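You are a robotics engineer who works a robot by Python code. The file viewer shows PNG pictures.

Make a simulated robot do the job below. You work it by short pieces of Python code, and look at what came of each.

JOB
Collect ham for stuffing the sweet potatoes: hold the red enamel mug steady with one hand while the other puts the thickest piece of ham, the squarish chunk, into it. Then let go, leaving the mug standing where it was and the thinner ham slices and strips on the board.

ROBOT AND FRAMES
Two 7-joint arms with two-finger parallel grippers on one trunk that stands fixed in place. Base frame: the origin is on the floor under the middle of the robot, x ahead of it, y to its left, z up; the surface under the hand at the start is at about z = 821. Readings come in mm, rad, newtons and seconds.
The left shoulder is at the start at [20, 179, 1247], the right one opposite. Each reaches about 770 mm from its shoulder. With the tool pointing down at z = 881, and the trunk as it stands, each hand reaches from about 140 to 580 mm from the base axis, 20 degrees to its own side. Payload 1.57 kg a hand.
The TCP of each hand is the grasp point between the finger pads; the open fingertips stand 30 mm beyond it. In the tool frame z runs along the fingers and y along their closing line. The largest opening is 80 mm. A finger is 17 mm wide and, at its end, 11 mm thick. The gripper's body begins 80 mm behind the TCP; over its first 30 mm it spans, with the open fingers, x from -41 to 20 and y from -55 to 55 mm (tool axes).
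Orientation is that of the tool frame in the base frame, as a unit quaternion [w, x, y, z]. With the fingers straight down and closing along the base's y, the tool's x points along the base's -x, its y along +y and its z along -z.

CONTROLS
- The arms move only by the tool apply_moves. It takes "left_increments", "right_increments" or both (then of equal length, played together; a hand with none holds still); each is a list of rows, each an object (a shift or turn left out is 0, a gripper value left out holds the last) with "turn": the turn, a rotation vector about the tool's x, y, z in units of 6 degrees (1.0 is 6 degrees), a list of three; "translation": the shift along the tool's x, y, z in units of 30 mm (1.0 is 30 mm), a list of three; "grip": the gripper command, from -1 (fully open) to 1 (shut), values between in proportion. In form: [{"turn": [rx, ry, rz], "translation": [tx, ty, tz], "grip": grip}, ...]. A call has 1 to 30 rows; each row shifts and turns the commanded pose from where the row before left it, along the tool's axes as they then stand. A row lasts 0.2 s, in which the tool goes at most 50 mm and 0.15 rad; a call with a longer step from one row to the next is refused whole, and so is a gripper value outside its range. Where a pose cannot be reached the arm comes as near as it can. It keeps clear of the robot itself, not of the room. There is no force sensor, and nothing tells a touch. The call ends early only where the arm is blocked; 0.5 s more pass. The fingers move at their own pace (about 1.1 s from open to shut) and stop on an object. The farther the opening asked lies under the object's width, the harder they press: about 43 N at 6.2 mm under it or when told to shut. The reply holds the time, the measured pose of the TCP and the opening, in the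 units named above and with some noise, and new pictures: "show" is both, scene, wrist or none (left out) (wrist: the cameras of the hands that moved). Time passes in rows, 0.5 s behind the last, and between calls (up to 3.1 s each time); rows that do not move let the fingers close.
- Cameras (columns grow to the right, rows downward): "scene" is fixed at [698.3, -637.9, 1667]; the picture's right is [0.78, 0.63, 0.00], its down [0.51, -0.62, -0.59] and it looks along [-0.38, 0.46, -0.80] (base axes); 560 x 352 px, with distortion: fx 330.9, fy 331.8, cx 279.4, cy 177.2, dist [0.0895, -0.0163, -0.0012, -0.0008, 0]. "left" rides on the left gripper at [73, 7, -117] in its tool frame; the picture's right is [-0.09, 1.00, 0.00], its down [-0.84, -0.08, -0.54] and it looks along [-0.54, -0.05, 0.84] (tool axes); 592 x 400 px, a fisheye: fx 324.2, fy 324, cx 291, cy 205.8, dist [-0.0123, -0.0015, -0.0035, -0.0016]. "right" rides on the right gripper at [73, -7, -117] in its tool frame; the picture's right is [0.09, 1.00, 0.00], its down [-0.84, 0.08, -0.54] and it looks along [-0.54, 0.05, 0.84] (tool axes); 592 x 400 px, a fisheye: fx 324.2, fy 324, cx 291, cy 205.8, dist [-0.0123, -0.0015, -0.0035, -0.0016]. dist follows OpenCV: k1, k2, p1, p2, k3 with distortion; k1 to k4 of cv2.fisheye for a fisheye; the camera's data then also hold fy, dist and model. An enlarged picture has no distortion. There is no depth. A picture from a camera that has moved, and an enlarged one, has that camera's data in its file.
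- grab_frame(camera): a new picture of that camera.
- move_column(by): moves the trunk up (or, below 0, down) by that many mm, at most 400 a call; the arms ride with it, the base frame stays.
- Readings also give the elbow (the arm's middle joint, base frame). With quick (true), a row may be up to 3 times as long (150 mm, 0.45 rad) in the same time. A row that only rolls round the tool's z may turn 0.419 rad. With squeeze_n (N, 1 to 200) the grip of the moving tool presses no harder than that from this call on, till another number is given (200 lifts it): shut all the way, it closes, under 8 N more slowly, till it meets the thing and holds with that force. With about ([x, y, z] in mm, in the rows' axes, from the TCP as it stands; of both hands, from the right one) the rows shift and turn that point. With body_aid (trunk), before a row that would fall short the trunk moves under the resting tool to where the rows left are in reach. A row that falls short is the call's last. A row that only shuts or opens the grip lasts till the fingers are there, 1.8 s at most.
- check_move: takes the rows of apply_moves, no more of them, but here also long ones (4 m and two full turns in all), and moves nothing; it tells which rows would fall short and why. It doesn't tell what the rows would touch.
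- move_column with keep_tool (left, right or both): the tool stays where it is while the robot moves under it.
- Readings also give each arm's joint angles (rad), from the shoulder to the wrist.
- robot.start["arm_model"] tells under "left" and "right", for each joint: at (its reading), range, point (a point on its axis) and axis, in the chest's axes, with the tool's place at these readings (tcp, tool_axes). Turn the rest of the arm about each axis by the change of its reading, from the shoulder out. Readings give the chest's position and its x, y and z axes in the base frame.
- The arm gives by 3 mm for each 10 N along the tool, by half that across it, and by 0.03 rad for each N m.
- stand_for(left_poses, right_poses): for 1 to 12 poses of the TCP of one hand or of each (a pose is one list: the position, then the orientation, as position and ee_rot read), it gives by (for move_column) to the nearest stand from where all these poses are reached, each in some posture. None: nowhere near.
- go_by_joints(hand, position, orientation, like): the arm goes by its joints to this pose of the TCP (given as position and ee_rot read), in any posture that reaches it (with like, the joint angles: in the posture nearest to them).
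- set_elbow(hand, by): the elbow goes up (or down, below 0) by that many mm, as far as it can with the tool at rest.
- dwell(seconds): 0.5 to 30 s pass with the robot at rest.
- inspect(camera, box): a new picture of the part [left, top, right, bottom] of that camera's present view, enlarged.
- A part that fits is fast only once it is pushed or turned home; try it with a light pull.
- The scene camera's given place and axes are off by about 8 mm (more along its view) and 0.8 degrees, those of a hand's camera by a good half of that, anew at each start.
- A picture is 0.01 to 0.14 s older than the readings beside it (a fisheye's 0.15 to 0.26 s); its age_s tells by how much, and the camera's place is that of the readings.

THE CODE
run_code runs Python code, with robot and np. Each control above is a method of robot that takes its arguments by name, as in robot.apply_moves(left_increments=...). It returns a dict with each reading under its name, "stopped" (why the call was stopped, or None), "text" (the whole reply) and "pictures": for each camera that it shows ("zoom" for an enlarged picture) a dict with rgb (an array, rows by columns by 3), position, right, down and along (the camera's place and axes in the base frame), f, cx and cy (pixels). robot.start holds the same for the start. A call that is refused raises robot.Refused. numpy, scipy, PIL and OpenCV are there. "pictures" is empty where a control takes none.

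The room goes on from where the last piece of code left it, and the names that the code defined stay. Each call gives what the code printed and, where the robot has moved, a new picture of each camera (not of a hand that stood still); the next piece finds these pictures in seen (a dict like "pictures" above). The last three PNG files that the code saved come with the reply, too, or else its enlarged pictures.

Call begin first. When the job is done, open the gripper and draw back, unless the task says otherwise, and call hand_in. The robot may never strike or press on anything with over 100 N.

Request:
begin()

```text
The code runs in /workdir/runs/start0.
time: 0.0
left_position: [398.5, -41.6, 1239.9]
left_ee_rot: [0.001, 0.0, 1.0, 0.0]
left_grip_width: 80.0
left_joint angles: [1.831, 0.098, -1.206, 1.283, 1.726, -2.011, 1.267]
left_elbow: [299.7, 180.1, 1331.9]
right_position: [332.4, -395.7, 1153.1]
right_ee_rot: [-0.001, 0.0, 1.0, -0.001]
right_grip_width: 80.2
right_joint angles: [-0.178, 1.957, 0.253, 1.778, 1.955, -1.55, 0.288]
right_elbow: [66.7, -445.2, 1355.0]
trunk travel left (down, up): [-300.0, 270.0]
chest position: [-0.2, 0.1, 1246.9]
chest axes: [[1.0, -0.0002, 0.0], [0.0002, 1.0, 0.0], [0.0, 0.0, 1.0]]
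at 0 s; pictures: scene, right, left
```

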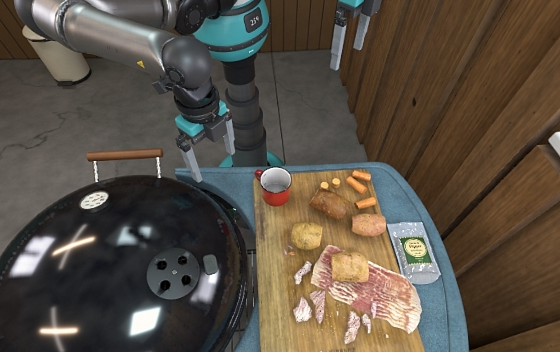

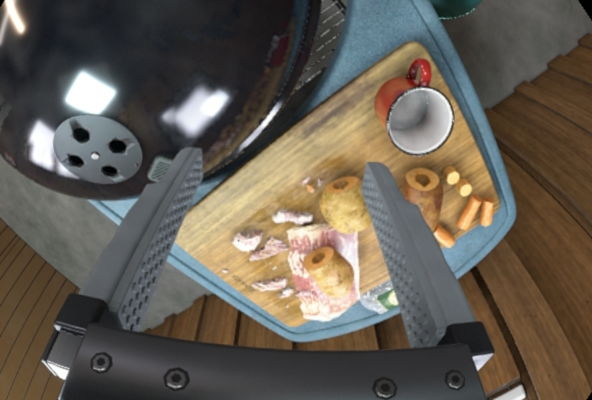

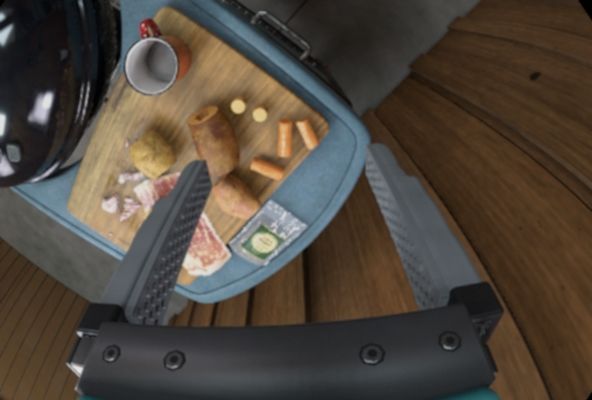

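```python
from PIL import Image
import json
print({k:(v if k not in('pictures',) else None) for k,v in robot.start.items()})
for c,p in robot.start['pictures'].items():
    print(c,{k:v for k,v in p.items() if k!='rgb'})
r=robot.inspect(camera='scene',box=[240,150,460,352]); z1=r['pictures']['zoom']; Image.fromarray(z1['rgb']).save('a.png'); print({k:v for k,v in z1.items() if k!='rgb'}, z1['rgb'].shape)
r=robot.inspect(camera='scene',box=[280,250,390,352]); z2=r['pictures']['zoom']; Image.fromarray(z2['rgb']).save('b.png')
r=robot.inspect(camera='right',box=[210,170,370,330]); z3=r['pictures']['zoom']; Image.fromarray(z3['rgb']).save('c.png')
```

```text
{'stopped': None, 'text': 'time: 0.0\nleft_position: [398.5, -41.6, 1239.9]\nleft_ee_rot: [0.001, 0.0, 1.0, 0.0]\nleft_grip_width: 80.0\nleft_joint angles: [1.831, 0.098, -1.206, 1.283, 1.726, -2.011, 1.267]\nleft_elbow: [299.7, 180.1, 1331.9]\nright_position: [332.4, -395.7, 1153.1]\nright_ee_rot: [-0.001, 0.0, 1.0, -0.001]\nright_grip_width: 80.2\nright_joint angles: [-0.178, 1.957, 0.253, 1.778, 1.955, -1.55, 0.288]\nright_elbow: [66.7, -445.2, 1355.0]\ntrunk travel left (down, up): [-300.0, 270.0]\nchest position: [-0.2, 0.1, 1246.9]\nchest axes: [[1.0, -0.0002, 0.0], [0.0002, 1.0, 0.0], [0.0, 0.0, 1.0]]', 'time': 0.0, 'left_position': [398.5, -41.6, 1239.9], 'left_ee_rot': [0.001, 0.0, 1.0, 0.0], 'left_grip_width': 80.0, 'left_joint angles': [1.831, 0.098, -1.206, 1.283, 1.726, -2.011, 1.267], 'left_elbow': [299.7, 180.1, 1331.9], 'right_position': [332.4, -395.7, 1153.1], 'right_ee_rot': [-0.001, 0.0, 1.0, -0.001], 'right_grip_width': 80.2, 'right_joint angles': [-0.178, 1.957, 0.253, 1.778, 1.955, -1.55, 0.288], 'right_elbow': [66.7, -445.2, 1355.0], 'trunk travel left (down, up)': [-300.0, 270.0], 'chest position':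 [-0.2, 0.1, 1246.9], 'chest axes': [[1.0, -0.0002, 0.0], [0.0002, 1.0, 0.0], [0.0, 0.0, 1.0]], 'pictures': None, 'arm_model': {'left': {'at': [1.83015, 0.09704, -1.20637, 1.28212, 1.72596, -2.0101, 1.26763], 'range': [[-1.15192, 2.96706], [-0.40143, 2.56563], [-2.56563, 2.56563], [0.03491, 2.51327], [-2.86234, 2.86234], [-2.00713, 2.00713], [-3.00197, 3.00197]], 'point': [[20.0, 113.2, 0.0], [20.0, 179.2, 0.0], [104.0, 187.7, 22.3], [300.0, 181.1, 84.7], [349.4, 116.9, 125.3], [398.8, -41.0, 203.0], [398.8, -41.0, 148.0]], 'axis': [[0.0, -1.0, 0.0], [-0.2564, 0.0, 0.9666], [-0.962, -0.0968, -0.2552], [0.2729, -0.3548, -0.8942], [-0.27, 0.8639, -0.4252], [-0.9545, -0.2984, 0.0], [0.0, -0.0001, 1.0]], 'slides': [False, False, False, False, False, False, False], 'tcp': [398.8, -41.0, -7.0], 'tool_axes': [[-1.0, 0.0002, 0.0], [0.0002, 1.0, 0.0001], [0.0, 0.0001, -1.0]]}, 'right': {'at': [-0.17733, 1.95704, 0.25307, 1.77867, 1.95459, -1.55055, 0.28798], 'range': [[-1.15192, 2.96706], [-0.40143, 2.56563], [-2.56563, 2.56563], [0.03491, 2.51327], [-2.86234, 2.86234], [-2.00713, 2.00713], [-3.00197, 3.00197]], 'point': [[20.0, -113.2, 0.0], [20.0, -179.2, 0.0], [25.8, -260.1, 32.4], [67.5, -446.3, 109.6], [157.6, -447.0, 118.5], [332.8, -395.2, 114.8], [332.9, -395.2, 59.8]], 'axis': [[0.0, -1.0, 0.0], [-0.9843, 0.0, 0.1764], [0.0664, -0.9264, 0.3707], [-0.0883, 0.3646, 0.9269], [0.9588, 0.2834, -0.0201], [0.2835, -0.959, 0.0002], [0.0002, -0.0002, -1.0]], 'slides': [False, False, False, False, False, False, False], 'tcp': [332.9, -395.3, -95.2], 'tool_axes': [[-1.0, 0.0006, -0.0002], [0.0006, 1.0, -0.0002], [0.0002, -0.0002, -1.0]]}}}
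scene {'position': array([ 698.3, -637.9, 1667. ]), 'right': array([0.7755, 0.6313, 0.    ]), 'down': array([ 0.5076, -0.6235, -0.5947]), 'along': array([-0.3755,  0.4612, -0.8039]), 'f': 330.9, 'cx': 279.4, 'cy': 177.2, 'fy': 331.8, 'dist': array([ 0.0895, -0.0163, -0.0012, -0.0008,  0.    ]), 'model': 'radial', 'age_s': 0.02}
right {'position': array([ 260.4, -403.2, 1270.7]), 'right': array([-9.110e-02,  9.958e-01,  5.000e-04]), 'down': array([0.8364, 0.0762, 0.5427]), 'along': array([ 0.5405,  0.0499, -0.8399]), 'f': 324.2, 'cx': 291.0, 'cy': 205.8, 'fy': 324.0, 'dist': array([-0.0123, -0.0015, -0.0035, -0.0016]), 'model': 'fisheye', 'age_s': 0.254}
left {'position': array([ 325.5,  -33. , 1356.7]), 'right': array([ 9.270e-02,  9.957e-01, -9.000e-04]), 'down': array([ 0.8369, -0.0773,  0.5419]), 'along': array([ 0.5395, -0.051 , -0.8405]), 'f': 324.2, 'cx': 291.0, 'cy': 205.8, 'fy': 324.0, 'dist': array([-0.0123, -0.0015, -0.0035, -0.0016]), 'model': 'fisheye', 'age_s': 0.196}
{'position': array([ 698.3, -637.9, 1667. ]), 'right': array([0.7755, 0.6313, 0.    ]), 'down': array([ 0.5076, -0.6235, -0.5947]), 'along': array([-0.3755,  0.4612, -0.8039]), 'f': 586.1, 'cx': 158.4, 'cy': 47.8, 'age_s': 0.02} (350, 560, 3)
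at 0 s; pictures: a.png, b.png, c.png
```

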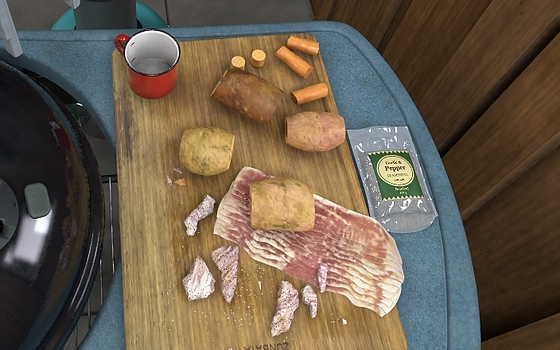

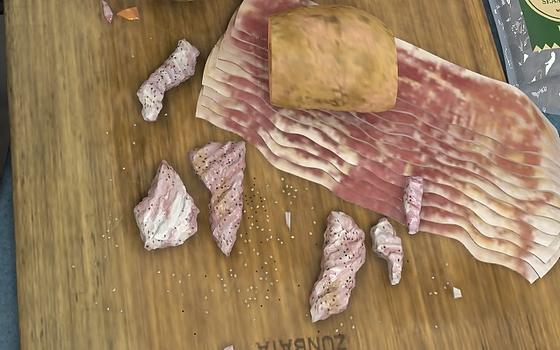

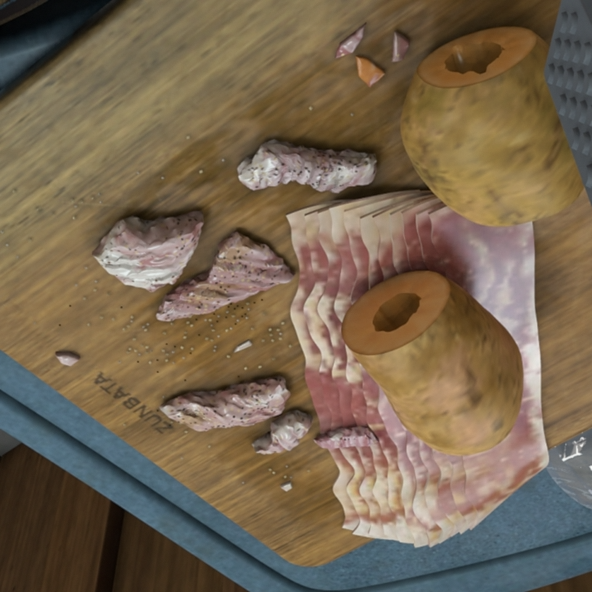

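```python
import cv2
from scipy.spatial.transform import Rotation as Rot
def ray(p,uv):
    u,v=uv
    K=np.array([[p['f'],0,p['cx']],[0,p.get('fy',p['f']),p['cy']],[0,0,1.]])
    pt=np.array([[[u,v]]],float)
    m=p.get('model')
    if m=='fisheye': n=cv2.fisheye.undistortPoints(pt,K,np.array(p['dist'],float))[0,0]
    elif m=='radial': n=cv2.undistortPoints(pt,K,np.array(p['dist'],float))[0,0]
    else: n=np.array([(u-p['cx'])/p['f'],(v-p['cy'])/p['f']])
    d=n[0]*np.array(p['right'])+n[1]*np.array(p['down'])+np.array(p['along'])
    return np.array(p['position'],float),d/np.linalg.norm(d)
def onz(p,uv,z):
    o,d=ray(p,uv); return o+d*(z-o[2])/d[2]
def tri(*obs):
    A=np.zeros((3,3));b=np.zeros(3);rs=[]
    for p,uv in obs:
        o,d=ray(p,uv);M=np.eye(3)-np.outer(d,d);A+=M;b+=M@o;rs.append((o,M))
    x=np.linalg.solve(A,b)
    return x.round(1),[round(float(np.linalg.norm(M@(x-o))),1) for o,M in rs]
def proj(p,X):
    X=np.atleast_2d(np.array(X,float))-np.array(p['position'])
    C=np.stack([X@p['right'],X@p['down'],X@p['along']],1)
    K=np.array([[p['f'],0,p['cx']],[0,p.get('fy',p['f']),p['cy']],[0,0,1.]])
    m=p.get('model')
    if m=='fisheye': return cv2.fisheye.projectPoints(C[None],np.zeros(3),np.zeros(3),K,np.array(p['dist'],float))[0][0]
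    if m=='radial': return cv2.projectPoints(C,np.zeros(3),np.zeros(3),K,np.array(p['dist'],float))[0][:,0]
    return np.stack([p['f']*C[:,0]/C[:,2]+p['cx'],p['f']*C[:,1]/C[:,2]+p['cy']],1)
S=robot.start['pictures']
np.set_printoptions(suppress=True,precision=2,linewidth=150)
print('chunk',tri((z2,(167,208)),(z3,(150,250)),(S['left'],(111,205))))
print('mug rim',tri((z1,(153,52)),(S['right'],(421,120)),(S['left'],(151,66))))
print('mug handle',tri((z1,(121,40)),(S['right'],(420,66)),(S['left'],(147,24))))
print('crumb',tri((z2,(289,220)),(z3,(244,347))))
print('crumb',tri((z2,(457,293)),(z3,(287,487))))
print('crumb',tri((z2,(129,14)),(z3,(369,70))))
print('vent',tri((S['scene'],(173,272)),(S['right'],(95,156))))
r=robot.inspect(camera='right',box=[350,40,480,170]); z4=r['pictures']['zoom']; Image.fromarray(z4['rgb']).save('a.png')
r=robot.inspect(camera='left',box=[100,0,220,120]); z5=r['pictures']['zoom']; Image.fromarray(z5['rgb']).save('b.png')
r=robot.inspect(camera='scene',box=[230,150,330,220]); z6=r['pictures']['zoom']; Image.fromarray(z6['rgb']).save('c.png')
```

```text
chunk (array([ 606.8, -437.8,  854. ]), [4.1, 6.4, 6.3])
mug rim (array([ 353. , -232.5,  924. ]), [8.1, 8.9, 2.7])
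mug handle (array([ 290.1, -237.5,  904.3]), [9.9, 11.1, 3.8])
crumb (array([ 670. , -391.7,  848.7]), [3.1, 3.1])
crumb (array([ 779.5, -360.2,  846.5]), [2.9, 2.9])
crumb (array([ 497.9, -346.9,  853.6]), [4.7, 4.7])
vent (array([ 381.1, -580.3, 1021.4]), [0.8, 0.8])
at 0 s; pictures: a.png, b.png, c.png
```

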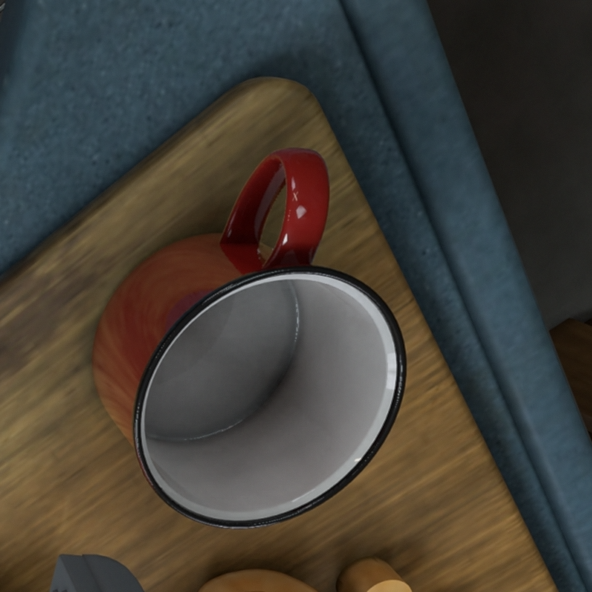

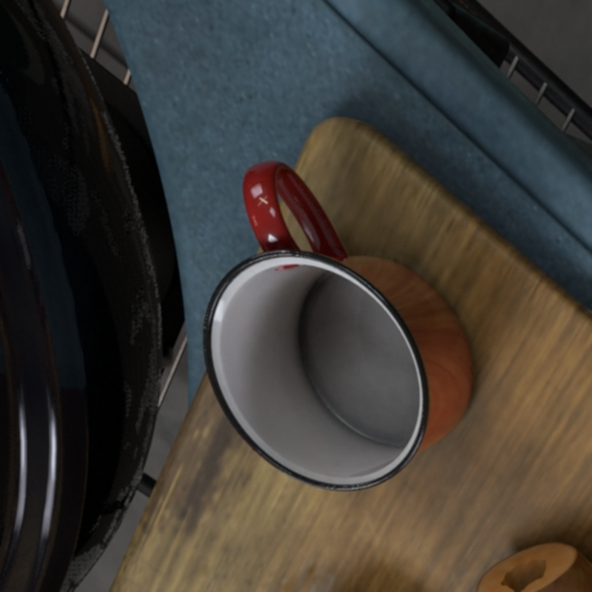

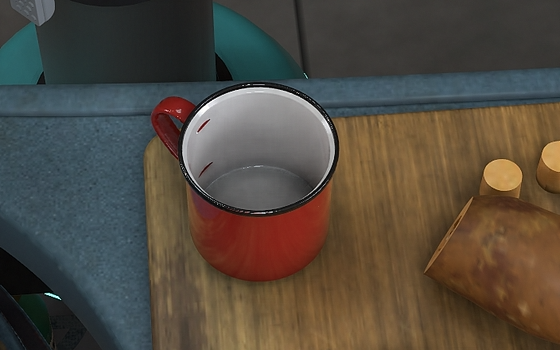

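```python
def ortho(p,z,xr,yr,s=1.0,grid=100):
    xs=np.arange(xr[1],xr[0],-s); ys=np.arange(yr[1],yr[0],-s)
    X,Y=np.meshgrid(xs,ys,indexing='ij')
    P=np.stack([X.ravel(),Y.ravel(),np.full(X.size,z)],1)
    uv=proj(p,P).reshape(len(xs),len(ys),2).astype(np.float32)
    im=cv2.remap(np.ascontiguousarray(p['rgb']),uv[...,0].copy(),uv[...,1].copy(),cv2.INTER_CUBIC)
    for x in np.arange(np.ceil(xr[0]/grid)*grid,xr[1],grid):
        r_=int(round((xr[1]-x)/s)); im[r_:r_+1,::3]=(0,255,0); cv2.putText(im,str(int(x)),(2,r_-2),0,0.4,(255,255,0),1)
    for y in np.arange(np.ceil(yr[0]/grid)*grid,yr[1],grid):
        c=int(round((yr[1]-y)/s)); im[::3,c:c+1]=(0,255,0); cv2.putText(im,str(int(y)),(c+2,12),0,0.4,(255,255,0),1)
    return im
Image.fromarray(ortho(S['scene'],840,(-100,950),(-1100,200),1.3)).save('a.png')
r=robot.inspect(camera='scene',box=[0,120,290,352]); z7=r['pictures']['zoom']; Image.fromarray(z7['rgb']).save('b.png')
Image.fromarray(ortho(S['right'],840,(150,950),(-900,100),1.0)).save('c.png')
def fitcircle(obs,init):
    from scipy.optimize import least_squares
    def res(v):
        out=[]
        for p,pts in obs:
            for uv in pts:
                q=onz(p,uv,v[2]); out.append(np.hypot(q[0]-v[0],q[1]-v[1])-v[3])
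        return out
    s=least_squares(res,init); return s.x,np.std(s.fun)
o4=(z4,[(300,266),(406,365),(245,528),(134,430),(180,322),(370,462),(372,292),(160,497)])
o5=(z5,[(290,251),(204,340),(340,490),(429,405),(390,302),(250,442),(225,277),(405,465)])
o6=(z6,[(258,82),(339,150),(260,215),(179,145),(205,97),(318,104),(316,197),(200,194)])
print(fitcircle([o4,o5],[353,-232,920,42]),fitcircle([o4,o5,o6],[353,-232,920,42]))
```

```text
(array([ 356.29, -236.01,  915.38,   44.38]), np.float64(0.5719287020878502)) (array([ 353.2 , -232.63,  928.25,   43.91]), np.float64(5.173851227346258))
at 0 s; pictures: a.png, b.png, c.png
```

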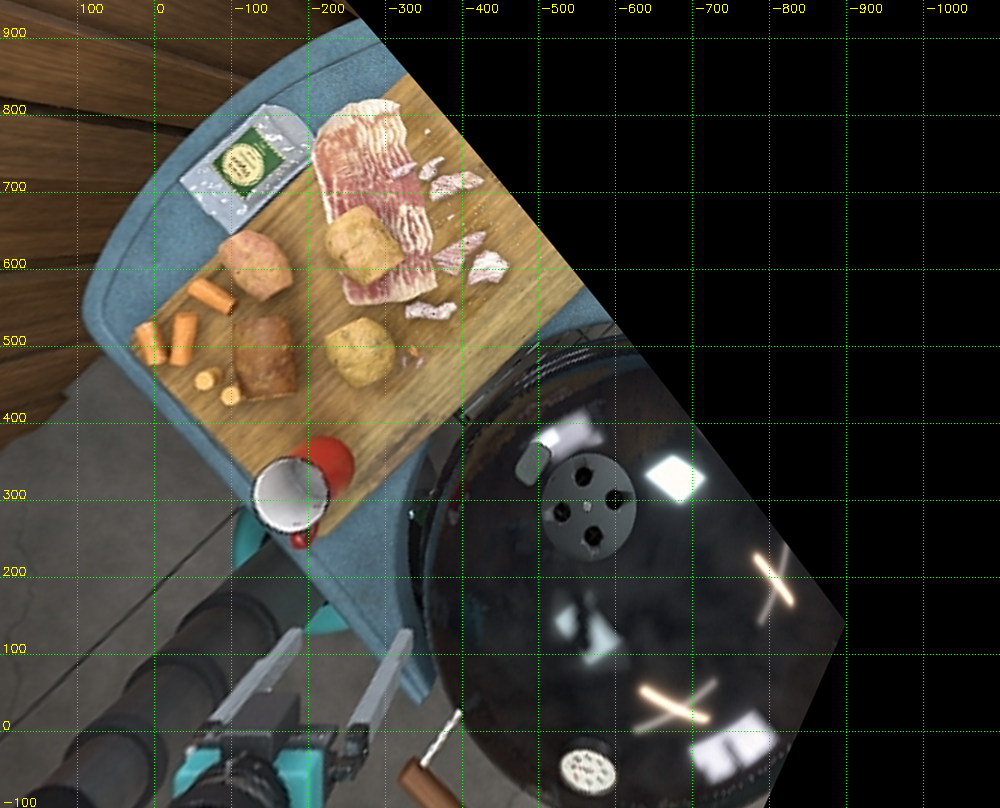

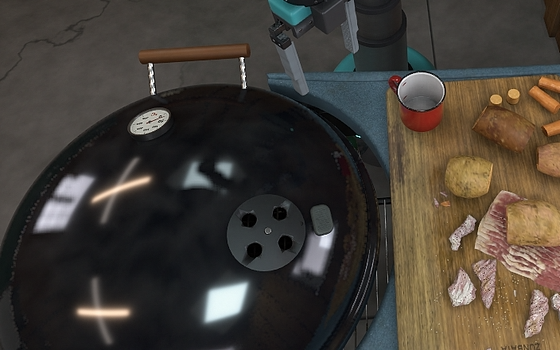

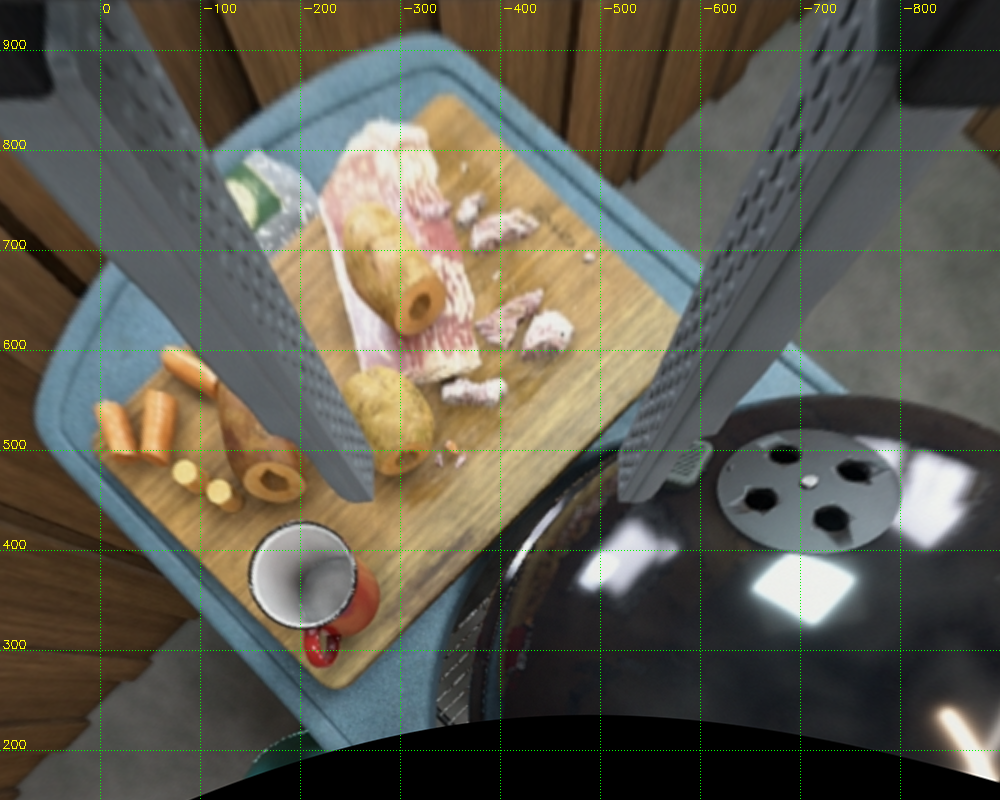

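```python
AM=robot.start['arm_model']
def fk(hand,q,cz=1246.9,full=False):
    m=AM[hand]; R=np.eye(3); t=np.zeros(3); pts=[]
    for i in range(7):
        p=np.array(m['point'][i]); a=np.array(m['axis'][i]); a=a/np.linalg.norm(a)
        pts.append(R@p+t+[0,0,cz])
        Ri=Rot.from_rotvec(a*(q[i]-m['at'][i])).as_matrix()
        t=R@(p-Ri@p)+t; R=R@Ri
    P=R@np.array(m['tcp'])+t+[0,0,cz]; Rt=R@np.array(m['tool_axes']).T
    return (P,Rt,np.array(pts)) if full else (P,Rt)
from scipy.optimize import least_squares
def ik(hand,P,R,q0,cz,w=0.5):
    rg=np.array(AM[hand]['range']); q0=np.clip(q0,rg[:,0]+.021,rg[:,1]-.021)
    def res(q):
        p,r=fk(hand,q,cz); return np.r_[p-P,200*Rot.from_matrix(r@R.T).as_rotvec(),w*(q-q0)]
    s=least_squares(res,q0,bounds=(rg[:,0]+.02,rg[:,1]-.02))
    return s.x,np.linalg.norm(s.fun[:6])
def q2R(q): return Rot.from_quat([q[1],q[2],q[3],q[0]]).as_matrix()
def R2q(R):
    x,y,z,w=Rot.from_matrix(R).as_quat(); return [float(w),float(x),float(y),float(z)]
R0=np.diag([-1.,1,-1])
def ori(yaw,tilt,flip=False,roll=0):
    R=Rot.from_euler('z',yaw,degrees=True).as_matrix()@Rot.from_euler('y',-tilt,degrees=True).as_matrix()@Rot.from_euler('x',roll,degrees=True).as_matrix()@R0
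    return R@np.diag([-1.,-1,1]) if flip else R
last=robot.start
print(ori(0,30))
qr=np.array(last['right_joint angles']); ql=np.array(last['left_joint angles'])
for cz in (1200,1150,1100,1050):
  for yaw,tilt in ((-24,30),(-24,40),(-50,35),(0,35),(-65,45)):
    q,e=ik('right',np.array([610,-443,850.]),ori(yaw,tilt),qr,cz)
    print(cz,yaw,tilt,q,round(e,1),fk('right',q,cz,True)[2][3])
for cz in (1247,1150,1100):
  for tilt in (20,35,50):
    for fl in (0,1):
      q0=ql.copy()
      if fl: q0[6]-=np.pi
      q,e=ik('left',np.array([295,-238,890.]),ori(0,tilt,fl),q0,cz)
      print('L',cz,tilt,fl,q,round(e,1),fk('left',q,cz,True)[2][3])
```

```text
[[-0.87  0.    0.5 ]
 [ 0.    1.    0.  ]
 [-0.5   0.   -0.87]]
1200 -24 30 [-1.13  2.55  0.04  1.31  1.87 -0.13  1.01] 91.2 [ 250.81 -341.66 1277.09]
1200 -24 40 [-1.13  2.55  0.03  1.36  0.66 -0.14  2.22] 87.8 [ 250.61 -342.   1276.98]
1200 -50 35 [-1.13  2.55  0.12  1.34  1.38 -0.34  1.85] 100.0 [ 251.8  -339.93 1277.74]
1200 0 35 [-1.13  2.51 -0.    1.3   0.91  0.09  1.61] 90.5 [ 244.84 -351.08 1274.26]
1200 -65 45 [-1.13  2.55  0.17  1.39  1.19 -0.52  2.21] 115.6 [ 252.45 -338.74 1278.27]
1150 -24 30 [-1.13  2.55  0.09  1.21  2.19 -0.23  0.67] 58.7 [ 251.47 -340.52 1227.5 ]
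1150 -24 40 [-1.13  2.55  0.07  1.28  1.2  -0.14  1.67] 52.2 [ 251.21 -340.98 1227.33]
1150 -50 35 [-1.13  2.55  0.19  1.26  1.55 -0.42  1.65] 68.7 [ 252.65 -338.36 1228.45]
1150 0 35 [-1.13  2.47  0.11  1.22  2.84 -0.14 -0.38] 58.3 [ 240.76 -357.01 1222.53]
1150 -65 45 [-1.13  2.55  0.24  1.33  1.28 -0.62  2.08] 85.4 [ 253.31 -337.04 1229.15]
1100 -24 30 [-1.13  2.55  0.16  1.08  2.34 -0.38  0.48] 31.9 [ 252.36 -338.9  1178.19]
1100 -24 40 [-1.13  2.55  0.14  1.17  1.81 -0.22  1.02] 21.0 [ 252.05 -339.48 1177.93]
1100 -50 35 [-1.13  2.55  0.28  1.16  1.68 -0.55  1.45] 42.6 [ 253.68 -336.27 1179.59]
1100 0 35 [-1.13  2.46  0.18  1.09  2.84 -0.3  -0.41] 30.9 [ 239.85 -358.19 1172.39]
1100 -65 45 [-1.13  2.55  0.34  1.25  1.35 -0.73  1.93] 59.8 [ 254.28 -334.93 1180.44]
1050 -24 30 [-1.13  2.55  0.26  0.93  2.39 -0.58  0.38] 12.6 [ 253.5  -336.65 1129.37]
1050 -24 40 [-1.13  2.49  0.34  1.05  1.93 -0.43  0.75] 0.0 [ 245.4  -349.45 1126.28]
1050 -50 35 [-1.13  2.55  0.4   1.04  1.76 -0.71  1.29] 23.1 [ 254.82 -333.65 1131.35]
1050 0 35 [-1.13  2.46  0.25  0.93  2.84 -0.5  -0.45] 10.4 [ 240.58 -356.95 1123.2 ]
1050 -65 45 [-1.13  2.55  0.45  1.16  1.4  -0.87  1.79] 39.5 [ 255.28 -332.44 1132.29]
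L 1247 20 0 [ 0.9  -0.38 -1.57  1.3   0.56 -1.63  1.63] 8.4 [ 224.21   44.56 1086.53]
L 1247 20 1 [ 0.9  -0.38 -1.57  1.3   0.56 -1.63 -1.51] 8.4 [ 224.21   44.56 1086.53]
L 1247 35 0 [ 0.7  -0.38 -1.57  1.36  0.09 -1.71  1.59] 8.8 [ 186.61   44.56 1047.77]
L 1247 35 1 [ 0.7  -0.38 -1.57  1.36  0.09 -1.71 -1.56] 8.9 [ 186.62   44.56 1047.78]
L 1247 50 0 [ 0.48 -0.38 -1.57  1.33 -0.4  -1.67  1.52] 8.5 [ 138.83   44.56 1016.07]
L 1247 50 1 [ 0.48 -0.38 -1.57  1.33 -0.4  -1.67 -1.62] 8.6 [ 138.83   44.56 1016.06]
L 1150 20 0 [ 1.27 -0.38 -1.57  1.46  0.94 -1.69  1.79] 11.1 [ 268.37   44.56 1074.08]
L 1150 20 1 [ 1.27 -0.38 -1.57  1.46  0.94 -1.69 -1.35] 11.1 [ 268.37   44.56 1074.08]
L 1150 35 0 [ 1.06 -0.38 -1.57  1.59  0.48 -1.87  1.75] 16.7 [ 246.65   44.56 1023.18]
L 1150 35 1 [ 1.06 -0.38 -1.57  1.59  0.48 -1.87 -1.39] 16.7 [ 246.65   44.56 1023.19]
L 1150 50 0 [ 0.74 -0.38 -1.57  1.62 -0.15 -1.93  1.51] 18.5 [194.53  44.56 957.67]
L 1150 50 1 [ 0.74 -0.38 -1.57  1.62 -0.15 -1.93 -1.63] 18.6 [194.52  44.56 957.67]
L 1100 20 0 [ 1.51 -0.38 -1.57  1.49  1.17 -1.65  1.85] 12.2 [ 279.24   44.56 1084.42]
L 1100 20 1 [ 1.51 -0.38 -1.57  1.49  1.17 -1.65 -1.29] 12.3 [ 279.24   44.56 1084.42]
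L 1100 35 0 [ 1.34 -0.38 -1.57  1.64  0.78 -1.83  1.89] 20.7 [ 273.1    44.56 1041.76]
L 1100 35 1 [ 1.34 -0.38 -1.57  1.64  0.78 -1.83 -1.26] 20.7 [ 273.1    44.56 1041.77]
L 1100 50 0 [ 1.06 -0.38 -1.6   1.72  0.23 -1.99  1.71] 27.4 [246.68  44.57 973.24]
L 1100 50 1 [ 1.06 -0.38 -1.6   1.72  0.23 -1.99 -1.43] 27.4 [246.65  44.57 973.18]
at 0 s; pictures: none, as the robot has not moved
```

```python
rng=np.random.default_rng(0)
def iks(hand,P,R,cz,n=14,tol=1.0):
    rg=np.array(AM[hand]['range']); out=[]
    for i in range(n):
        q0=rng.uniform(rg[:,0],rg[:,1])
        q,e=ik(hand,np.array(P,float),R,q0,cz,w=0.02)
        out.append((e,q))
    out.sort(key=lambda t:t[0]); return out
for cz in (1150,1100,1050):
  for yaw,tilt in ((-24,30),(-24,40),(-50,35),(0,35),(-65,45)):
    o=iks('right',[610,-443,850.],ori(yaw,tilt),cz,n=8)
    print(cz,yaw,tilt)
    for e,q in o[:3]: print('    ',q,round(e,1),fk('right',q,cz,True)[2][3])
for yaw,tilt in ((-24,25),(-24,30),(-24,35),(-24,40),(-50,35),(0,35),(-65,45)):
    r=robot.stand_for(right_poses=[[610,-443,850]+R2q(ori(yaw,tilt))]); print(yaw,tilt,r['text'])
```

```text
1150 -24 30
     [ 1.55  0.6  -2.41  0.56  2.16 -0.64  0.32] 0.0 [ 270.59 -328.03 1124.23]
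     [ 1.21  0.65 -1.11  0.55 -2.09  0.95 -2.8 ] 0.0 [ 255.19 -335.93 1074.28]
     [ 1.31  0.68 -1.49  0.55 -1.8   0.86 -2.76] 0.0 [ 257.34 -339.3  1089.62]
1150 -24 40
     [1.66 0.18 2.55 0.89 1.41 0.33 2.26] 0.0 [ 304.39 -247.93 1152.76]
     [ 0.95  0.73 -0.75  0.89  0.68 -0.92  0.51] 0.0 [ 218.89 -358.43 1031.99]
     [ 1.53  0.78 -2.15  0.89 -1.77  0.52 -2.27] 0.0 [ 242.78 -367.25 1125.14]
1150 -50 35
     [ 1.41  0.55 -1.9   0.53  1.29 -0.89  1.1 ] 0.0 [ 276.84 -309.82 1099.18]
     [ 1.1   0.46 -0.56  0.53  0.26 -1.11  0.84] 0.0 [ 269.76 -294.52 1050.35]
     [ 1.06  0.29  0.13  0.53 -0.32 -1.1   0.63] 0.0 [ 276.46 -266.21 1039.24]
1150 0 35
     [ 1.01  0.44  0.29  0.56 -2.84  1.11  2.55] 0.0 [ 254.9  -309.65 1034.18]
     [ 1.46  0.27  2.11  0.57 -1.38 -0.85 -1.1 ] 0.0 [ 291.33 -279.35 1105.71]
     [1.56 0.36 2.55 0.56 1.29 0.71 2.05] 0.0 [ 287.14 -295.6  1123.55]
1150 -65 45
     [ 1.21  0.29 -0.6   0.2  -0.08 -1.01  1.26] 0.6 [ 293.67 -246.35 1071.24]
     [ 1.22  0.3  -0.72  0.2   0.03 -1.01  1.27] 0.6 [ 293.67 -246.36 1071.24]
     [ 1.22  0.3  -0.79  0.2   0.09 -1.01  1.28] 0.6 [ 293.67 -246.35 1071.24]
1100 -24 30
     [ 1.6   0.72 -2.06  0.7   1.73 -0.81  0.45] 0.0 [ 255.55 -352.69 1094.58]
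     [ 1.59  0.12  2.02  0.7  -1.7  -0.82 -0.46] 0.0 [ 306.45 -238.46 1093.16]
     [1.42 0.08 1.53 0.7  1.92 1.   2.71] 0.0 [ 304.76 -231.47 1057.7 ]
1100 -24 40
     [ 1.28 -0.05  1.37  1.    2.29  0.96  2.52] 0.0 [ 301.83 -191.41 1022.32]
     [ 0.87  0.58 -0.22  1.    0.37 -1.17  0.28] 0.0 [ 226.63 -333.37  961.64]
     [ 0.91  0.24  0.43  1.   -0.14 -1.21 -0.11] 0.0 [ 256.43 -261.1   948.33]
1100 -50 35
     [ 1.12  0.17  0.51  0.69 -0.64 -1.2   0.44] 0.0 [ 286.81 -241.12  997.09]
     [ 1.07  0.35 -0.02  0.69 -0.16 -1.28  0.63] 0.0 [ 274.02 -277.56  993.19]
     [ 1.71  0.14  2.54  0.69 -2.84 -0.58  0.57] 0.0 [ 306.73 -235.42 1115.44]
1100 0 35
     [ 1.01  0.58 -0.12  0.72  0.63 -1.2  -0.38] 0.0 [ 242.6  -336.72  993.94]
     [ 1.02  0.63 -0.25  0.72 -2.4   1.17  2.8 ] 0.0 [ 239.19 -344.29  998.45]
     [ 1.01  0.49  0.15  0.72  0.4  -1.25 -0.48] 0.0 [ 251.5  -319.32  988.72]
1100 -65 45
     [ 1.1   0.17  0.27  0.59  2.37  1.18 -2.21] 0.0 [ 287.24 -235.42  994.96]
     [ 1.62  0.4  -2.55  0.59 -1.58  0.94 -1.58] 0.0 [ 294.83 -279.11 1090.03]
     [ 1.1   0.17  0.26  0.59 -0.77 -1.18  0.93] 0.0 [ 287.03 -235.59  994.52]
1050 -24 30
     [ 1.15  0.54 -0.23  0.75 -2.78  1.38 -2.98] 0.0 [ 262.72 -322.3   971.12]
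     [1.52 0.06 1.54 0.75 1.85 1.08 2.69] 0.0 [ 308.71 -224.85 1036.85]
     [ 1.15  0.53 -0.21  0.75  0.35 -1.38  0.15] 0.0 [ 263.16 -321.02  970.17]
1050 -24 40
     [ 1.71 -0.04  2.    1.05 -1.41 -0.72 -0.81] 0.0 [ 310.84 -194.2  1078.27]
     [ 1.26  0.89 -1.13  1.05  0.92 -1.05  0.62] 0.0 [ 216.69 -389.8   999.28]
     [ 1.94  0.76 -2.55  1.05 -1.47  0.55 -2.33] 0.0 [ 235.46 -368.41 1108.21]
1050 -50 35
     [ 1.67 -0.01  1.99  0.76 -2.1  -0.77  0.26] 0.0 [ 311.15 -202.55 1067.3 ]
     [ 1.15  0.24  0.29  0.76  2.69  1.36 -2.68] 0.0 [ 287.76 -255.18  959.75]
     [ 1.15  0.24  0.27  0.76 -0.44 -1.36  0.47] 0.0 [ 287.22 -256.43  959.21]
1050 0 35
     [1.68 0.17 1.99 0.78 1.73 1.01 2.04] 0.0 [ 302.02 -254.52 1070.1 ]
     [1.87 0.32 2.55 0.78 1.1  0.76 2.09] 0.0 [ 286.32 -286.33 1106.63]
     [ 1.14  0.74 -0.55  0.78  0.95 -1.21 -0.23] 0.0 [ 234.18 -365.5   979.08]
1050 -65 45
     [ 1.31 -0.06  1.08  0.7   1.63  1.02 -2.45] 0.0 [ 305.91 -187.57  988.37]
     [ 1.69  0.51 -2.24  0.7  -1.85  1.11 -1.61] 0.0 [ 284.98 -302.62 1062.76]
     [ 1.13  0.2   0.15  0.7  -0.65 -1.32  0.87] 0.0 [ 289.31 -241.22  953.9 ]
-24 25 by: None
-24 30 by: None
-24 35 by: -200.0
-24 40 by: -200.0
-50 35 by: None
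0 35 by: None
-65 45 by: None
at 0 s; pictures: scene
```

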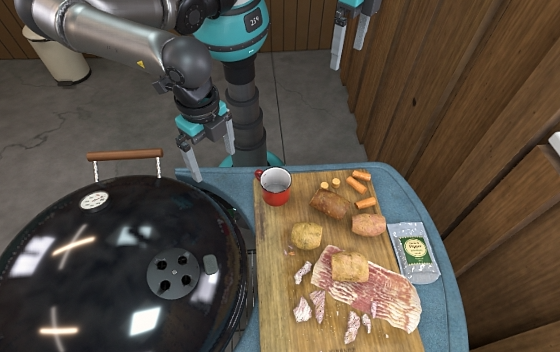

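```python
for cz in (1330,1247,1150):
  for tilt in (10,25,40,55):
    o=iks('left',[295,-238,890.],ori(0,tilt),cz,n=10)
    print(cz,tilt)
    for e,q in o[:3]: print('    ',q,round(e,1),fk('left',q,cz,True)[2][3])
for tilt in (10,25,40,55):
    r=robot.stand_for(left_poses=[[295,-238,890]+R2q(ori(0,tilt))]); print(tilt,r['text'])
o=iks('right',[590,-430,1020.],ori(-24,33,True),1247,n=16)
for e,q in o: print('    ',q,round(e,1),fk('right',q,1247,True)[2][3])
```

```text
1330 10
     [ 0.79 -0.38 -1.57  1.03  0.62 -1.39  1.48] 15.2 [ 204.81   44.56 1147.53]
     [ 0.79 -0.38 -1.57  1.03  0.62 -1.39  1.48] 15.2 [ 204.81   44.56 1147.53]
     [ 0.79 -0.38 -1.57  1.03  0.62 -1.39  1.48] 15.2 [ 204.81   44.56 1147.53]
1330 25
     [ 0.64 -0.38 -1.57  1.11  0.2  -1.45  1.55] 11.8 [ 175.02   44.56 1121.62]
     [ 0.71 -0.38 -1.65  1.11 -2.84  1.43 -1.53] 12.2 [ 186.91   44.64 1130.97]
     [ 0.71 -0.38 -1.65  1.11 -2.84  1.43 -1.53] 12.2 [ 186.91   44.64 1130.97]
1330 40
     [ 0.47 -0.38 -1.57  1.1  -0.23 -1.45  1.59] 11.9 [ 136.73   44.56 1098.  ]
     [ 0.47 -0.38 -1.57  1.1  -0.23 -1.45  1.59] 11.9 [ 136.73   44.56 1098.  ]
     [ 0.47 -0.38 -1.57  1.1  -0.23 -1.45  1.59] 11.9 [ 136.73   44.56 1098.  ]
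1330 55
     [ 0.32 -0.38 -1.57  1.02 -0.65 -1.38  1.67] 15.6 [ 100.89   44.56 1083.21]
     [ 0.32 -0.38 -1.57  1.02 -0.65 -1.38  1.67] 15.6 [ 100.89   44.56 1083.21]
     [ 0.32 -0.38 -1.57  1.02 -0.65 -1.38  1.67] 15.6 [ 100.89   44.56 1083.21]
1247 10
     [ 1.01 -0.38 -1.57  1.22  0.83 -1.56  1.59] 9.0 [ 239.58   44.56 1108.31]
     [ 1.01 -0.38 -1.57  1.22  0.83 -1.56  1.59] 9.0 [ 239.58   44.56 1108.31]
     [ 1.01 -0.38 -1.57  1.22  0.83 -1.56  1.59] 9.0 [ 239.58   44.56 1108.31]
1247 25
     [ 0.84 -0.38 -1.57  1.33  0.41 -1.67  1.63] 8.5 [ 213.54   44.56 1073.81]
     [ 0.84 -0.38 -1.57  1.33  0.41 -1.67  1.63] 8.5 [ 213.54   44.56 1073.81]
     [ 0.84 -0.38 -1.57  1.33  0.41 -1.67  1.63] 8.5 [ 213.54   44.56 1073.81]
1247 40
     [ 0.62 -0.38 -1.57  1.36 -0.08 -1.71  1.56] 8.9 [ 170.85   44.56 1035.59]
     [ 0.62 -0.38 -1.57  1.36 -0.08 -1.71  1.56] 8.9 [ 170.85   44.56 1035.59]
     [ 0.62 -0.38 -1.57  1.36 -0.08 -1.71  1.56] 8.9 [ 170.85   44.56 1035.59]
1247 55
     [ 0.41 -0.38 -1.57  1.3  -0.55 -1.64  1.51] 8.4 [ 123.66   44.56 1008.87]
     [ 0.41 -0.38 -1.57  1.3  -0.55 -1.64  1.51] 8.4 [ 123.66   44.56 1008.87]
     [ 0.41 -0.38 -1.57  1.3  -0.55 -1.64  1.51] 8.4 [ 123.66   44.56 1008.87]
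1150 10
     [ 1.35 -0.38 -1.57  1.35  1.18 -1.6   1.72] 8.7 [ 273.49   44.56 1093.47]
     [ 1.35 -0.38 -1.57  1.35  1.18 -1.6   1.72] 8.7 [ 273.49   44.56 1093.47]
     [ 1.35 -0.38 -1.57  1.35  1.18 -1.6   1.72] 8.7 [ 273.49   44.56 1093.47]
1150 25
     [ 1.22 -0.38 -1.57  1.51  0.8  -1.75  1.8 ] 12.9 [ 263.64   44.56 1060.07]
     [ 1.22 -0.38 -1.57  1.51  0.8  -1.75  1.8 ] 12.9 [ 263.64   44.56 1060.06]
     [ 1.22 -0.38 -1.57  1.51 -2.34  1.75 -1.34] 13.0 [ 263.64   44.56 1060.07]
1150 40
     [ 0.96 -0.38 -1.57  1.61  0.28 -1.91  1.69] 18.0 [ 232.8    44.56 1001.12]
     [ 0.96 -0.38 -1.57  1.61  0.28 -1.91  1.69] 18.0 [ 232.8    44.56 1001.12]
     [ 0.96 -0.38 -1.57  1.61  0.28 -1.91  1.69] 18.0 [ 232.8    44.56 1001.12]
1150 55
     [ 0.63 -0.38 -1.57  1.6  -0.36 -1.9   1.43] 17.6 [172.8   44.56 940.  ]
     [ 0.63 -0.38 -1.57  1.6  -0.36 -1.9   1.43] 17.6 [172.8   44.56 939.99]
     [ 0.63 -0.38 -1.57  1.6   2.79  1.9  -1.71] 17.6 [172.79  44.56 939.99]
10 by: None
25 by: None
40 by: None
55 by: None
     [ 1.53  0.92 -1.69  1.07 -1.89  0.95  0.71] 0.0 [ 218.27 -394.02 1234.59]
     [ 1.85  0.06  2.36  1.07 -1.88 -0.57  2.45] 0.0 [ 303.59 -217.75 1307.85]
     [ 1.07  0.82 -0.78  1.07 -2.34  1.24  0.51] 0.0 [ 217.51 -377.75 1162.26]
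     [ 1.08  0.82 -0.79  1.07  0.81 -1.23 -2.62] 0.0 [ 217.17 -378.58 1163.46]
     [ 1.04  0.79 -0.7   1.07 -2.39  1.26  0.49] 0.0 [ 218.48 -373.96 1155.99]
     [ 0.97  0.19  0.5   1.07 -0.25 -1.43  2.98] 0.0 [ 268.23 -248.6  1108.51]
     [ 0.97  0.19  0.5   1.07 -0.25 -1.43  2.98] 0.0 [ 268.23 -248.6  1108.51]
     [ 1.52  0.92 -1.69  1.07 -1.89  0.95  0.71] 0.0 [ 218.24 -394.03 1234.43]
     [ 1.92  0.76 -2.55  1.07 -1.36  0.62  0.73] 0.0 [ 236.98 -367.91 1301.02]
     [ 0.97  0.19  0.5   1.07 -0.25 -1.43  2.98] 0.0 [ 268.23 -248.6  1108.51]
     [ 1.86  0.07  2.38  1.07 -1.91 -0.56  2.46] 0.0 [ 302.79 -220.1  1309.99]
     [ 1.49  0.92 -1.62  1.07  1.22 -0.98 -2.45] 0.0 [ 217.39 -394.42 1229.01]
     [ 0.9   0.49 -0.02  1.07  0.24 -1.43 -2.97] 0.0 [ 238.95 -315.31 1108.64]
     [-1.13  2.54  0.23  1.07  2.22 -0.45 -2.57] 0.0 [ 252.71 -338.12 1325.75]
     [-1.13  2.54  0.23  1.07  2.22 -0.45 -2.57] 0.0 [ 252.71 -338.12 1325.75]
     [ 0.96  0.71 -0.47  1.07 -2.54  1.33  0.4 ] 0.0 [ 222.99 -358.98 1137.07]
at 0 s; pictures: scene
```

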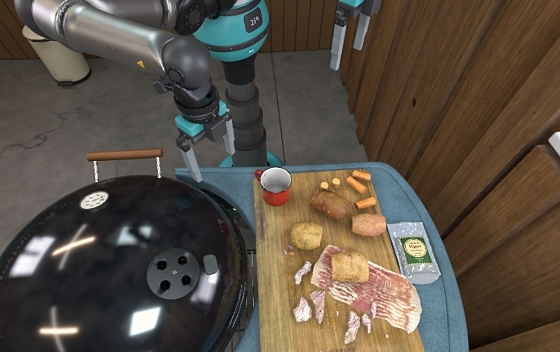

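```python
def upd(r):
    global last
    last=r; return r
def pose(hand): return np.array(last[hand+'_position']),q2R(last[hand+'_ee_rot'])
def cz_(): return last['chest position'][2]
def st(r=None):
    r=r or last
    print('t',r['time'],'stopped',r['stopped'],'chest',r['chest position'][2])
    for h in('left','right'):
        R=q2R(r[h+'_ee_rot'])
        print(h,r[h+'_position'],'z',R[:,2],'y',R[:,1],'w',r[h+'_grip_width'],'q',np.array(r[h+'_joint angles']),'elb',r[h+'_elbow'])
def rows_between(P0,R0_,P1,R1,step=25,astep=0.1,n=None,grip=None):
    rv=Rot.from_matrix(R0_.T@R1).as_rotvec()
    n=n or int(max(1,np.ceil(np.linalg.norm(P1-P0)/step),np.ceil(np.linalg.norm(rv)/astep)))
    rows=[];R=R0_
    for i in range(n):
        row={'translation':(R.T@(P1-P0)/n/30).tolist(),'turn':(rv/n/np.radians(6)).tolist()}
        if grip is not None: row['grip']=grip
        rows.append(row); R=R@Rot.from_rotvec(rv/n).as_matrix()
    return rows
def plan(hand,wps,**k):
    P,R=pose(hand); rows=[]
    for P1,R1 in wps:
        P1=np.array(P1,float); R1=R if R1 is None else R1
        rows+=rows_between(P,R,P1,R1,**k); P,R=P1,R1
    return rows
def check(hand,wps,**k):
    r=robot.check_move(**{hand+'_increments':plan(hand,wps,**k)}); print(r['text']); return r
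def move(hand,wps,extra={},**k):
    r=upd(robot.apply_moves(**{hand+'_increments':plan(hand,wps,**k)},**extra)); st(); return r
Pt=np.array([520,-410,1190.]);Rt=ori(-24,25,True)
for q0 in ([1.49,0.92,-1.62,1.07,1.22,-0.98,-2.45],[1.53,0.92,-1.69,1.07,-1.89,0.95,0.71]):
    q1,e=ik('right',Pt,Rt,np.array(q0),1247); print(q1,e)
    for s in np.linspace(0,1,9):
        P,R,pts=fk('right',qr+(q1-qr)*s,1247,True); print('  ',P,R[:,2],pts[3],pts[5])
    q=q1
    for P,R,cz in (([590,-430,1020],ori(-24,33,True),1247),([610,-443,850],ori(-24,35,True),1080),([560,-400,1000],ori(-24,20,True),1150),([450,-320,1020],ori(-10,10,True),1247),([356,-236,1000],ori(0,0,True),1247),([356,-236,890],ori(0,0,True),1247)):
        q,e=ik('right',np.array(P,float),R,q,cz); print(' ->',P,q,round(e,1),fk('right',q,cz,True)[2][3])
```

```text
[ 1.85  1.04 -1.52  1.3   1.36 -1.54 -2.49] 0.0008043942450367148
   [ 332.99 -395.34 1151.63] [ 0.  0. -1.] [  67.57 -446.31 1356.56] [ 332.91 -395.38 1361.63]
   [ 328.25 -438.32 1143.94] [ 0.08  0.04 -1.  ] [  42.29 -459.54 1327.75] [ 311.   -446.33 1353.08]
   [ 330.95 -463.18 1125.12] [ 0.14  0.08 -0.99] [  33.41 -467.71 1293.81] [ 300.59 -480.5  1332.19]
   [ 346.11 -470.41 1103.28] [ 0.19  0.12 -0.97] [  41.32 -470.64 1261.77] [ 306.36 -496.17 1307.87]
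   [ 373.87 -463.34 1087.34] [ 0.22  0.15 -0.96] [  63.65 -468.38 1238.24] [ 327.67 -493.82 1289.91]
   [ 410.58 -447.46 1084.49] [ 0.24  0.14 -0.96] [  95.67 -461.22 1228.33] [ 359.23 -475.94 1286.12]
   [ 450.87 -429.34 1099.23] [ 0.27  0.08 -0.96] [ 131.1  -449.61 1234.87] [ 393.24 -446.63 1300.42]
   [ 489.18 -415.26 1133.92] [ 0.32 -0.02 -0.95] [ 163.15 -434.14 1258.08] [ 421.81 -410.91 1332.77]
   [ 520. -410. 1190.] [ 0.39 -0.17 -0.91] [ 185.53 -415.51 1295.66] [ 438.79 -373.96 1380.28]
 -> [590, -430, 1020] [ 1.48  0.92 -1.6   1.07  1.21 -0.98 -2.45] 0.0 [ 217.25 -394.45 1227.82]
 -> [610, -443, 850] [ 1.46  0.85 -1.59  0.9   1.24 -0.91 -2.54] 0.0 [ 232.1  -379.25 1055.45]
 -> [560, -400, 1000] [ 1.66  0.88 -1.56  1.04  1.39 -1.38 -2.55] 0.0 [ 225.88 -386.18 1169.62]
 -> [450, -320, 1020] [ 1.56  1.13 -1.62  1.68  1.44 -1.38 -2.4 ] 0.0 [ 170.61 -430.03 1243.61]
 -> [356, -236, 1000] [ 1.53  1.13 -1.66  2.04  1.5  -1.47 -2.23] 0.0 [ 170.12 -430.21 1239.  ]
 -> [356, -236, 890] [ 1.32  1.05 -1.77  1.91  1.3  -1.22 -2.22] 0.0 [ 182.17 -417.94 1198.91]
[ 1.9   1.04 -1.6   1.3  -1.75  1.52  0.66] 0.0008094563319641216
   [ 332.99 -395.34 1151.63] [ 0.  0. -1.] [  67.57 -446.31 1356.56] [ 332.91 -395.38 1361.63]
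   [ 413.34 -501.08 1177.09] [ 0.49 -0.26 -0.83] [  41.85 -459.62 1327.62] [ 310.67 -447.1  1352.15]
   [ 466.52 -568.31 1235.59] [ 0.79 -0.41 -0.45] [  32.95 -467.8  1293.43] [ 300.33 -481.41 1330.09]
   [ 504.77 -565.57 1294.72] [ 0.94 -0.33 -0.05] [  41.22 -470.67 1261.34] [ 306.68 -496.59 1304.78]
   [ 535.27 -494.28 1324.83] [ 0.98 -0.    0.18] [  64.1  -468.32 1238.2 ] [ 328.81 -493.32 1286.44]
   [ 552.34 -390.91 1305.67] [0.91 0.4  0.11] [  96.53 -461.05 1229.24] [ 361.03 -474.49 1282.96]
   [ 552.26 -317.03 1242.21] [ 0.75  0.61 -0.27] [ 131.92 -449.36 1237.21] [ 395.15 -444.65 1298.14]
   [ 541.83 -324.85 1180.34] [ 0.57  0.4  -0.72] [ 163.18 -433.92 1262.12] [ 423.16 -409.29 1331.62]
   [ 520. -410. 1190.] [ 0.39 -0.17 -0.91] [ 183.89 -415.42 1301.31] [ 438.95 -373.94 1380.34]
 -> [590, -430, 1020] [ 1.52  0.92 -1.67  1.07 -1.89  0.96  0.7 ] 0.0 [ 218.08 -394.11 1233.26]
 -> [610, -443, 850] [ 1.49  0.85 -1.66  0.9  -1.86  0.89  0.61] 0.0 [ 232.88 -378.94 1060.15]
 -> [560, -400, 1000] [ 1.7   0.88 -1.63  1.04 -1.72  1.36  0.59] 0.0 [ 225.54 -385.94 1174.91]
 -> [450, -320, 1020] [ 1.61  1.12 -1.69  1.68 -1.68  1.36  0.74] 0.0 [ 171.12 -429.73 1249.36]
 -> [356, -236, 1000] [ 1.59  1.12 -1.72  2.04 -1.63  1.44  0.91] 0.0 [ 171.03 -429.79 1245.32]
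 -> [356, -236, 890] [ 1.37  1.04 -1.83  1.91 -1.83  1.2   0.92] 0.0 [ 185.13 -417.07 1205.04]
at 0 s; pictures: none, as the robot has not moved
```

```python
upd(robot.move_column(by=60)); st()
upd(robot.go_by_joints(hand='right',position=[520,-410,1250.],orientation=R2q(ori(-24,25,True)),like=[1.85,1.04,-1.52,1.3,1.36,-1.54,-2.49])); st()
check('right',[([585,-430,1050],ori(-24,33,True))])
```

```text
t 1.3 stopped None chest 1305.0
left [400.0, -40.9, 1299.2] z [ 0.  0. -1.] y [0. 1. 0.] w 80.0 q [ 1.83  0.1  -1.21  1.28  1.73 -2.01  1.27] elb [300.5, 181.5, 1392.3]
right [333.1, -394.5, 1209.9] z [-0. -0. -1.] y [-0.  1. -0.] w 80.2 q [-0.18  1.96  0.25  1.78  1.96 -1.55  0.29] elb [68.2, -446.7, 1415.1]
t 5.8 stopped None chest 1305.0
left [398.7, -40.6, 1298.5] z [ 0.  0. -1.] y [-0.  1.  0.] w 80.0 q [ 1.83  0.1  -1.2   1.28  1.72 -2.01  1.27] elb [300.5, 181.5, 1392.3]
right [519.8, -410.1, 1251.0] z [ 0.39 -0.17 -0.91] y [-0.4  -0.91 -0.  ] w 80.2 q [ 1.87  1.04 -1.56  1.3   1.37 -1.53 -2.49] elb [180.5, -416.6, 1356.9]
every row is in reach
at 6 s; pictures: scene, right, left
```

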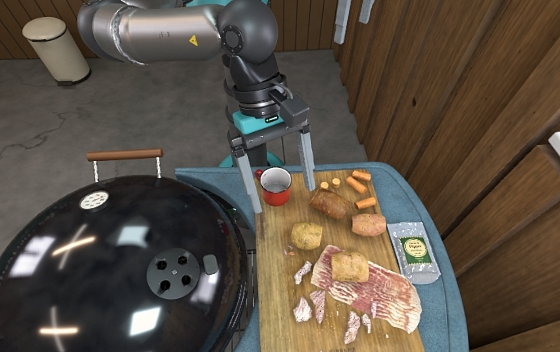

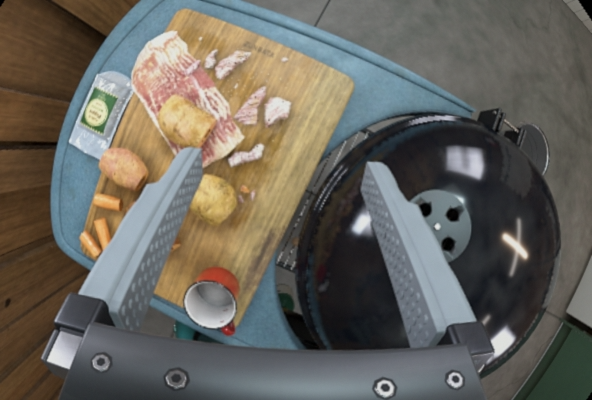

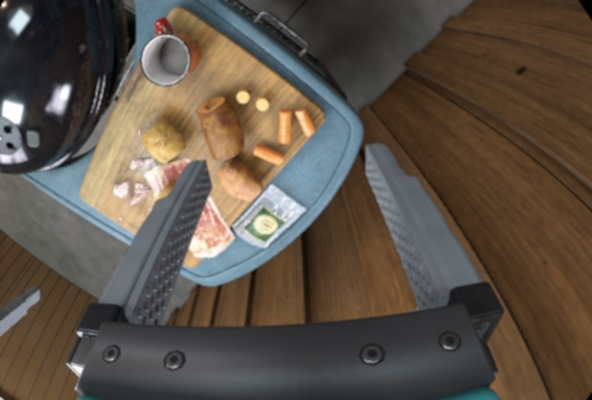

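```python
def zoom(cam,box,name=None):
    r=robot.inspect(camera=cam,box=[int(b) for b in box]); z=r['pictures']['zoom']
    if name: Image.fromarray(z['rgb']).save(name)
    return z
def zoomat(cam,p,X,half,name=None):
    u,v=proj(p,X)[0]; W,H=(560,352) if cam=='scene' else (592,400)
    u=np.clip(u,half,W-half); v=np.clip(v,half,H-half)
    return zoom(cam,[u-half,v-half,u+half,v+half],name)
V1=seen['right']
za=zoom('right',[190,30,320,170],'a.png')
move('right',[([590,-432,1050],ori(-24,33,True))])
robot.dwell(seconds=0.6)
V2=robot.grab_frame(camera='right')['pictures']['right']
zb=zoomat('right',V2,[635,-410,845],100,'b.png')
zc=zoomat('right',V2,[612,-435,850],55,'c.png')
```

```text
t 8.0 stopped None chest 1304.9
left [398.8, -40.6, 1298.5] z [ 0.  0. -1.] y [0. 1. 0.] w 80.0 q [ 1.83  0.1  -1.2   1.28  1.72 -2.01  1.27] elb [300.5, 181.5, 1392.3]
right [587.7, -433.4, 1049.0] z [ 0.49 -0.22 -0.84] y [-0.41 -0.91  0.01] w 80.2 q [ 1.41  0.91 -1.59  1.03  1.2  -0.92 -2.45] elb [218.9, -388.9, 1275.1]
at 9 s; pictures: scene, right, a.png, b.png, c.png
```

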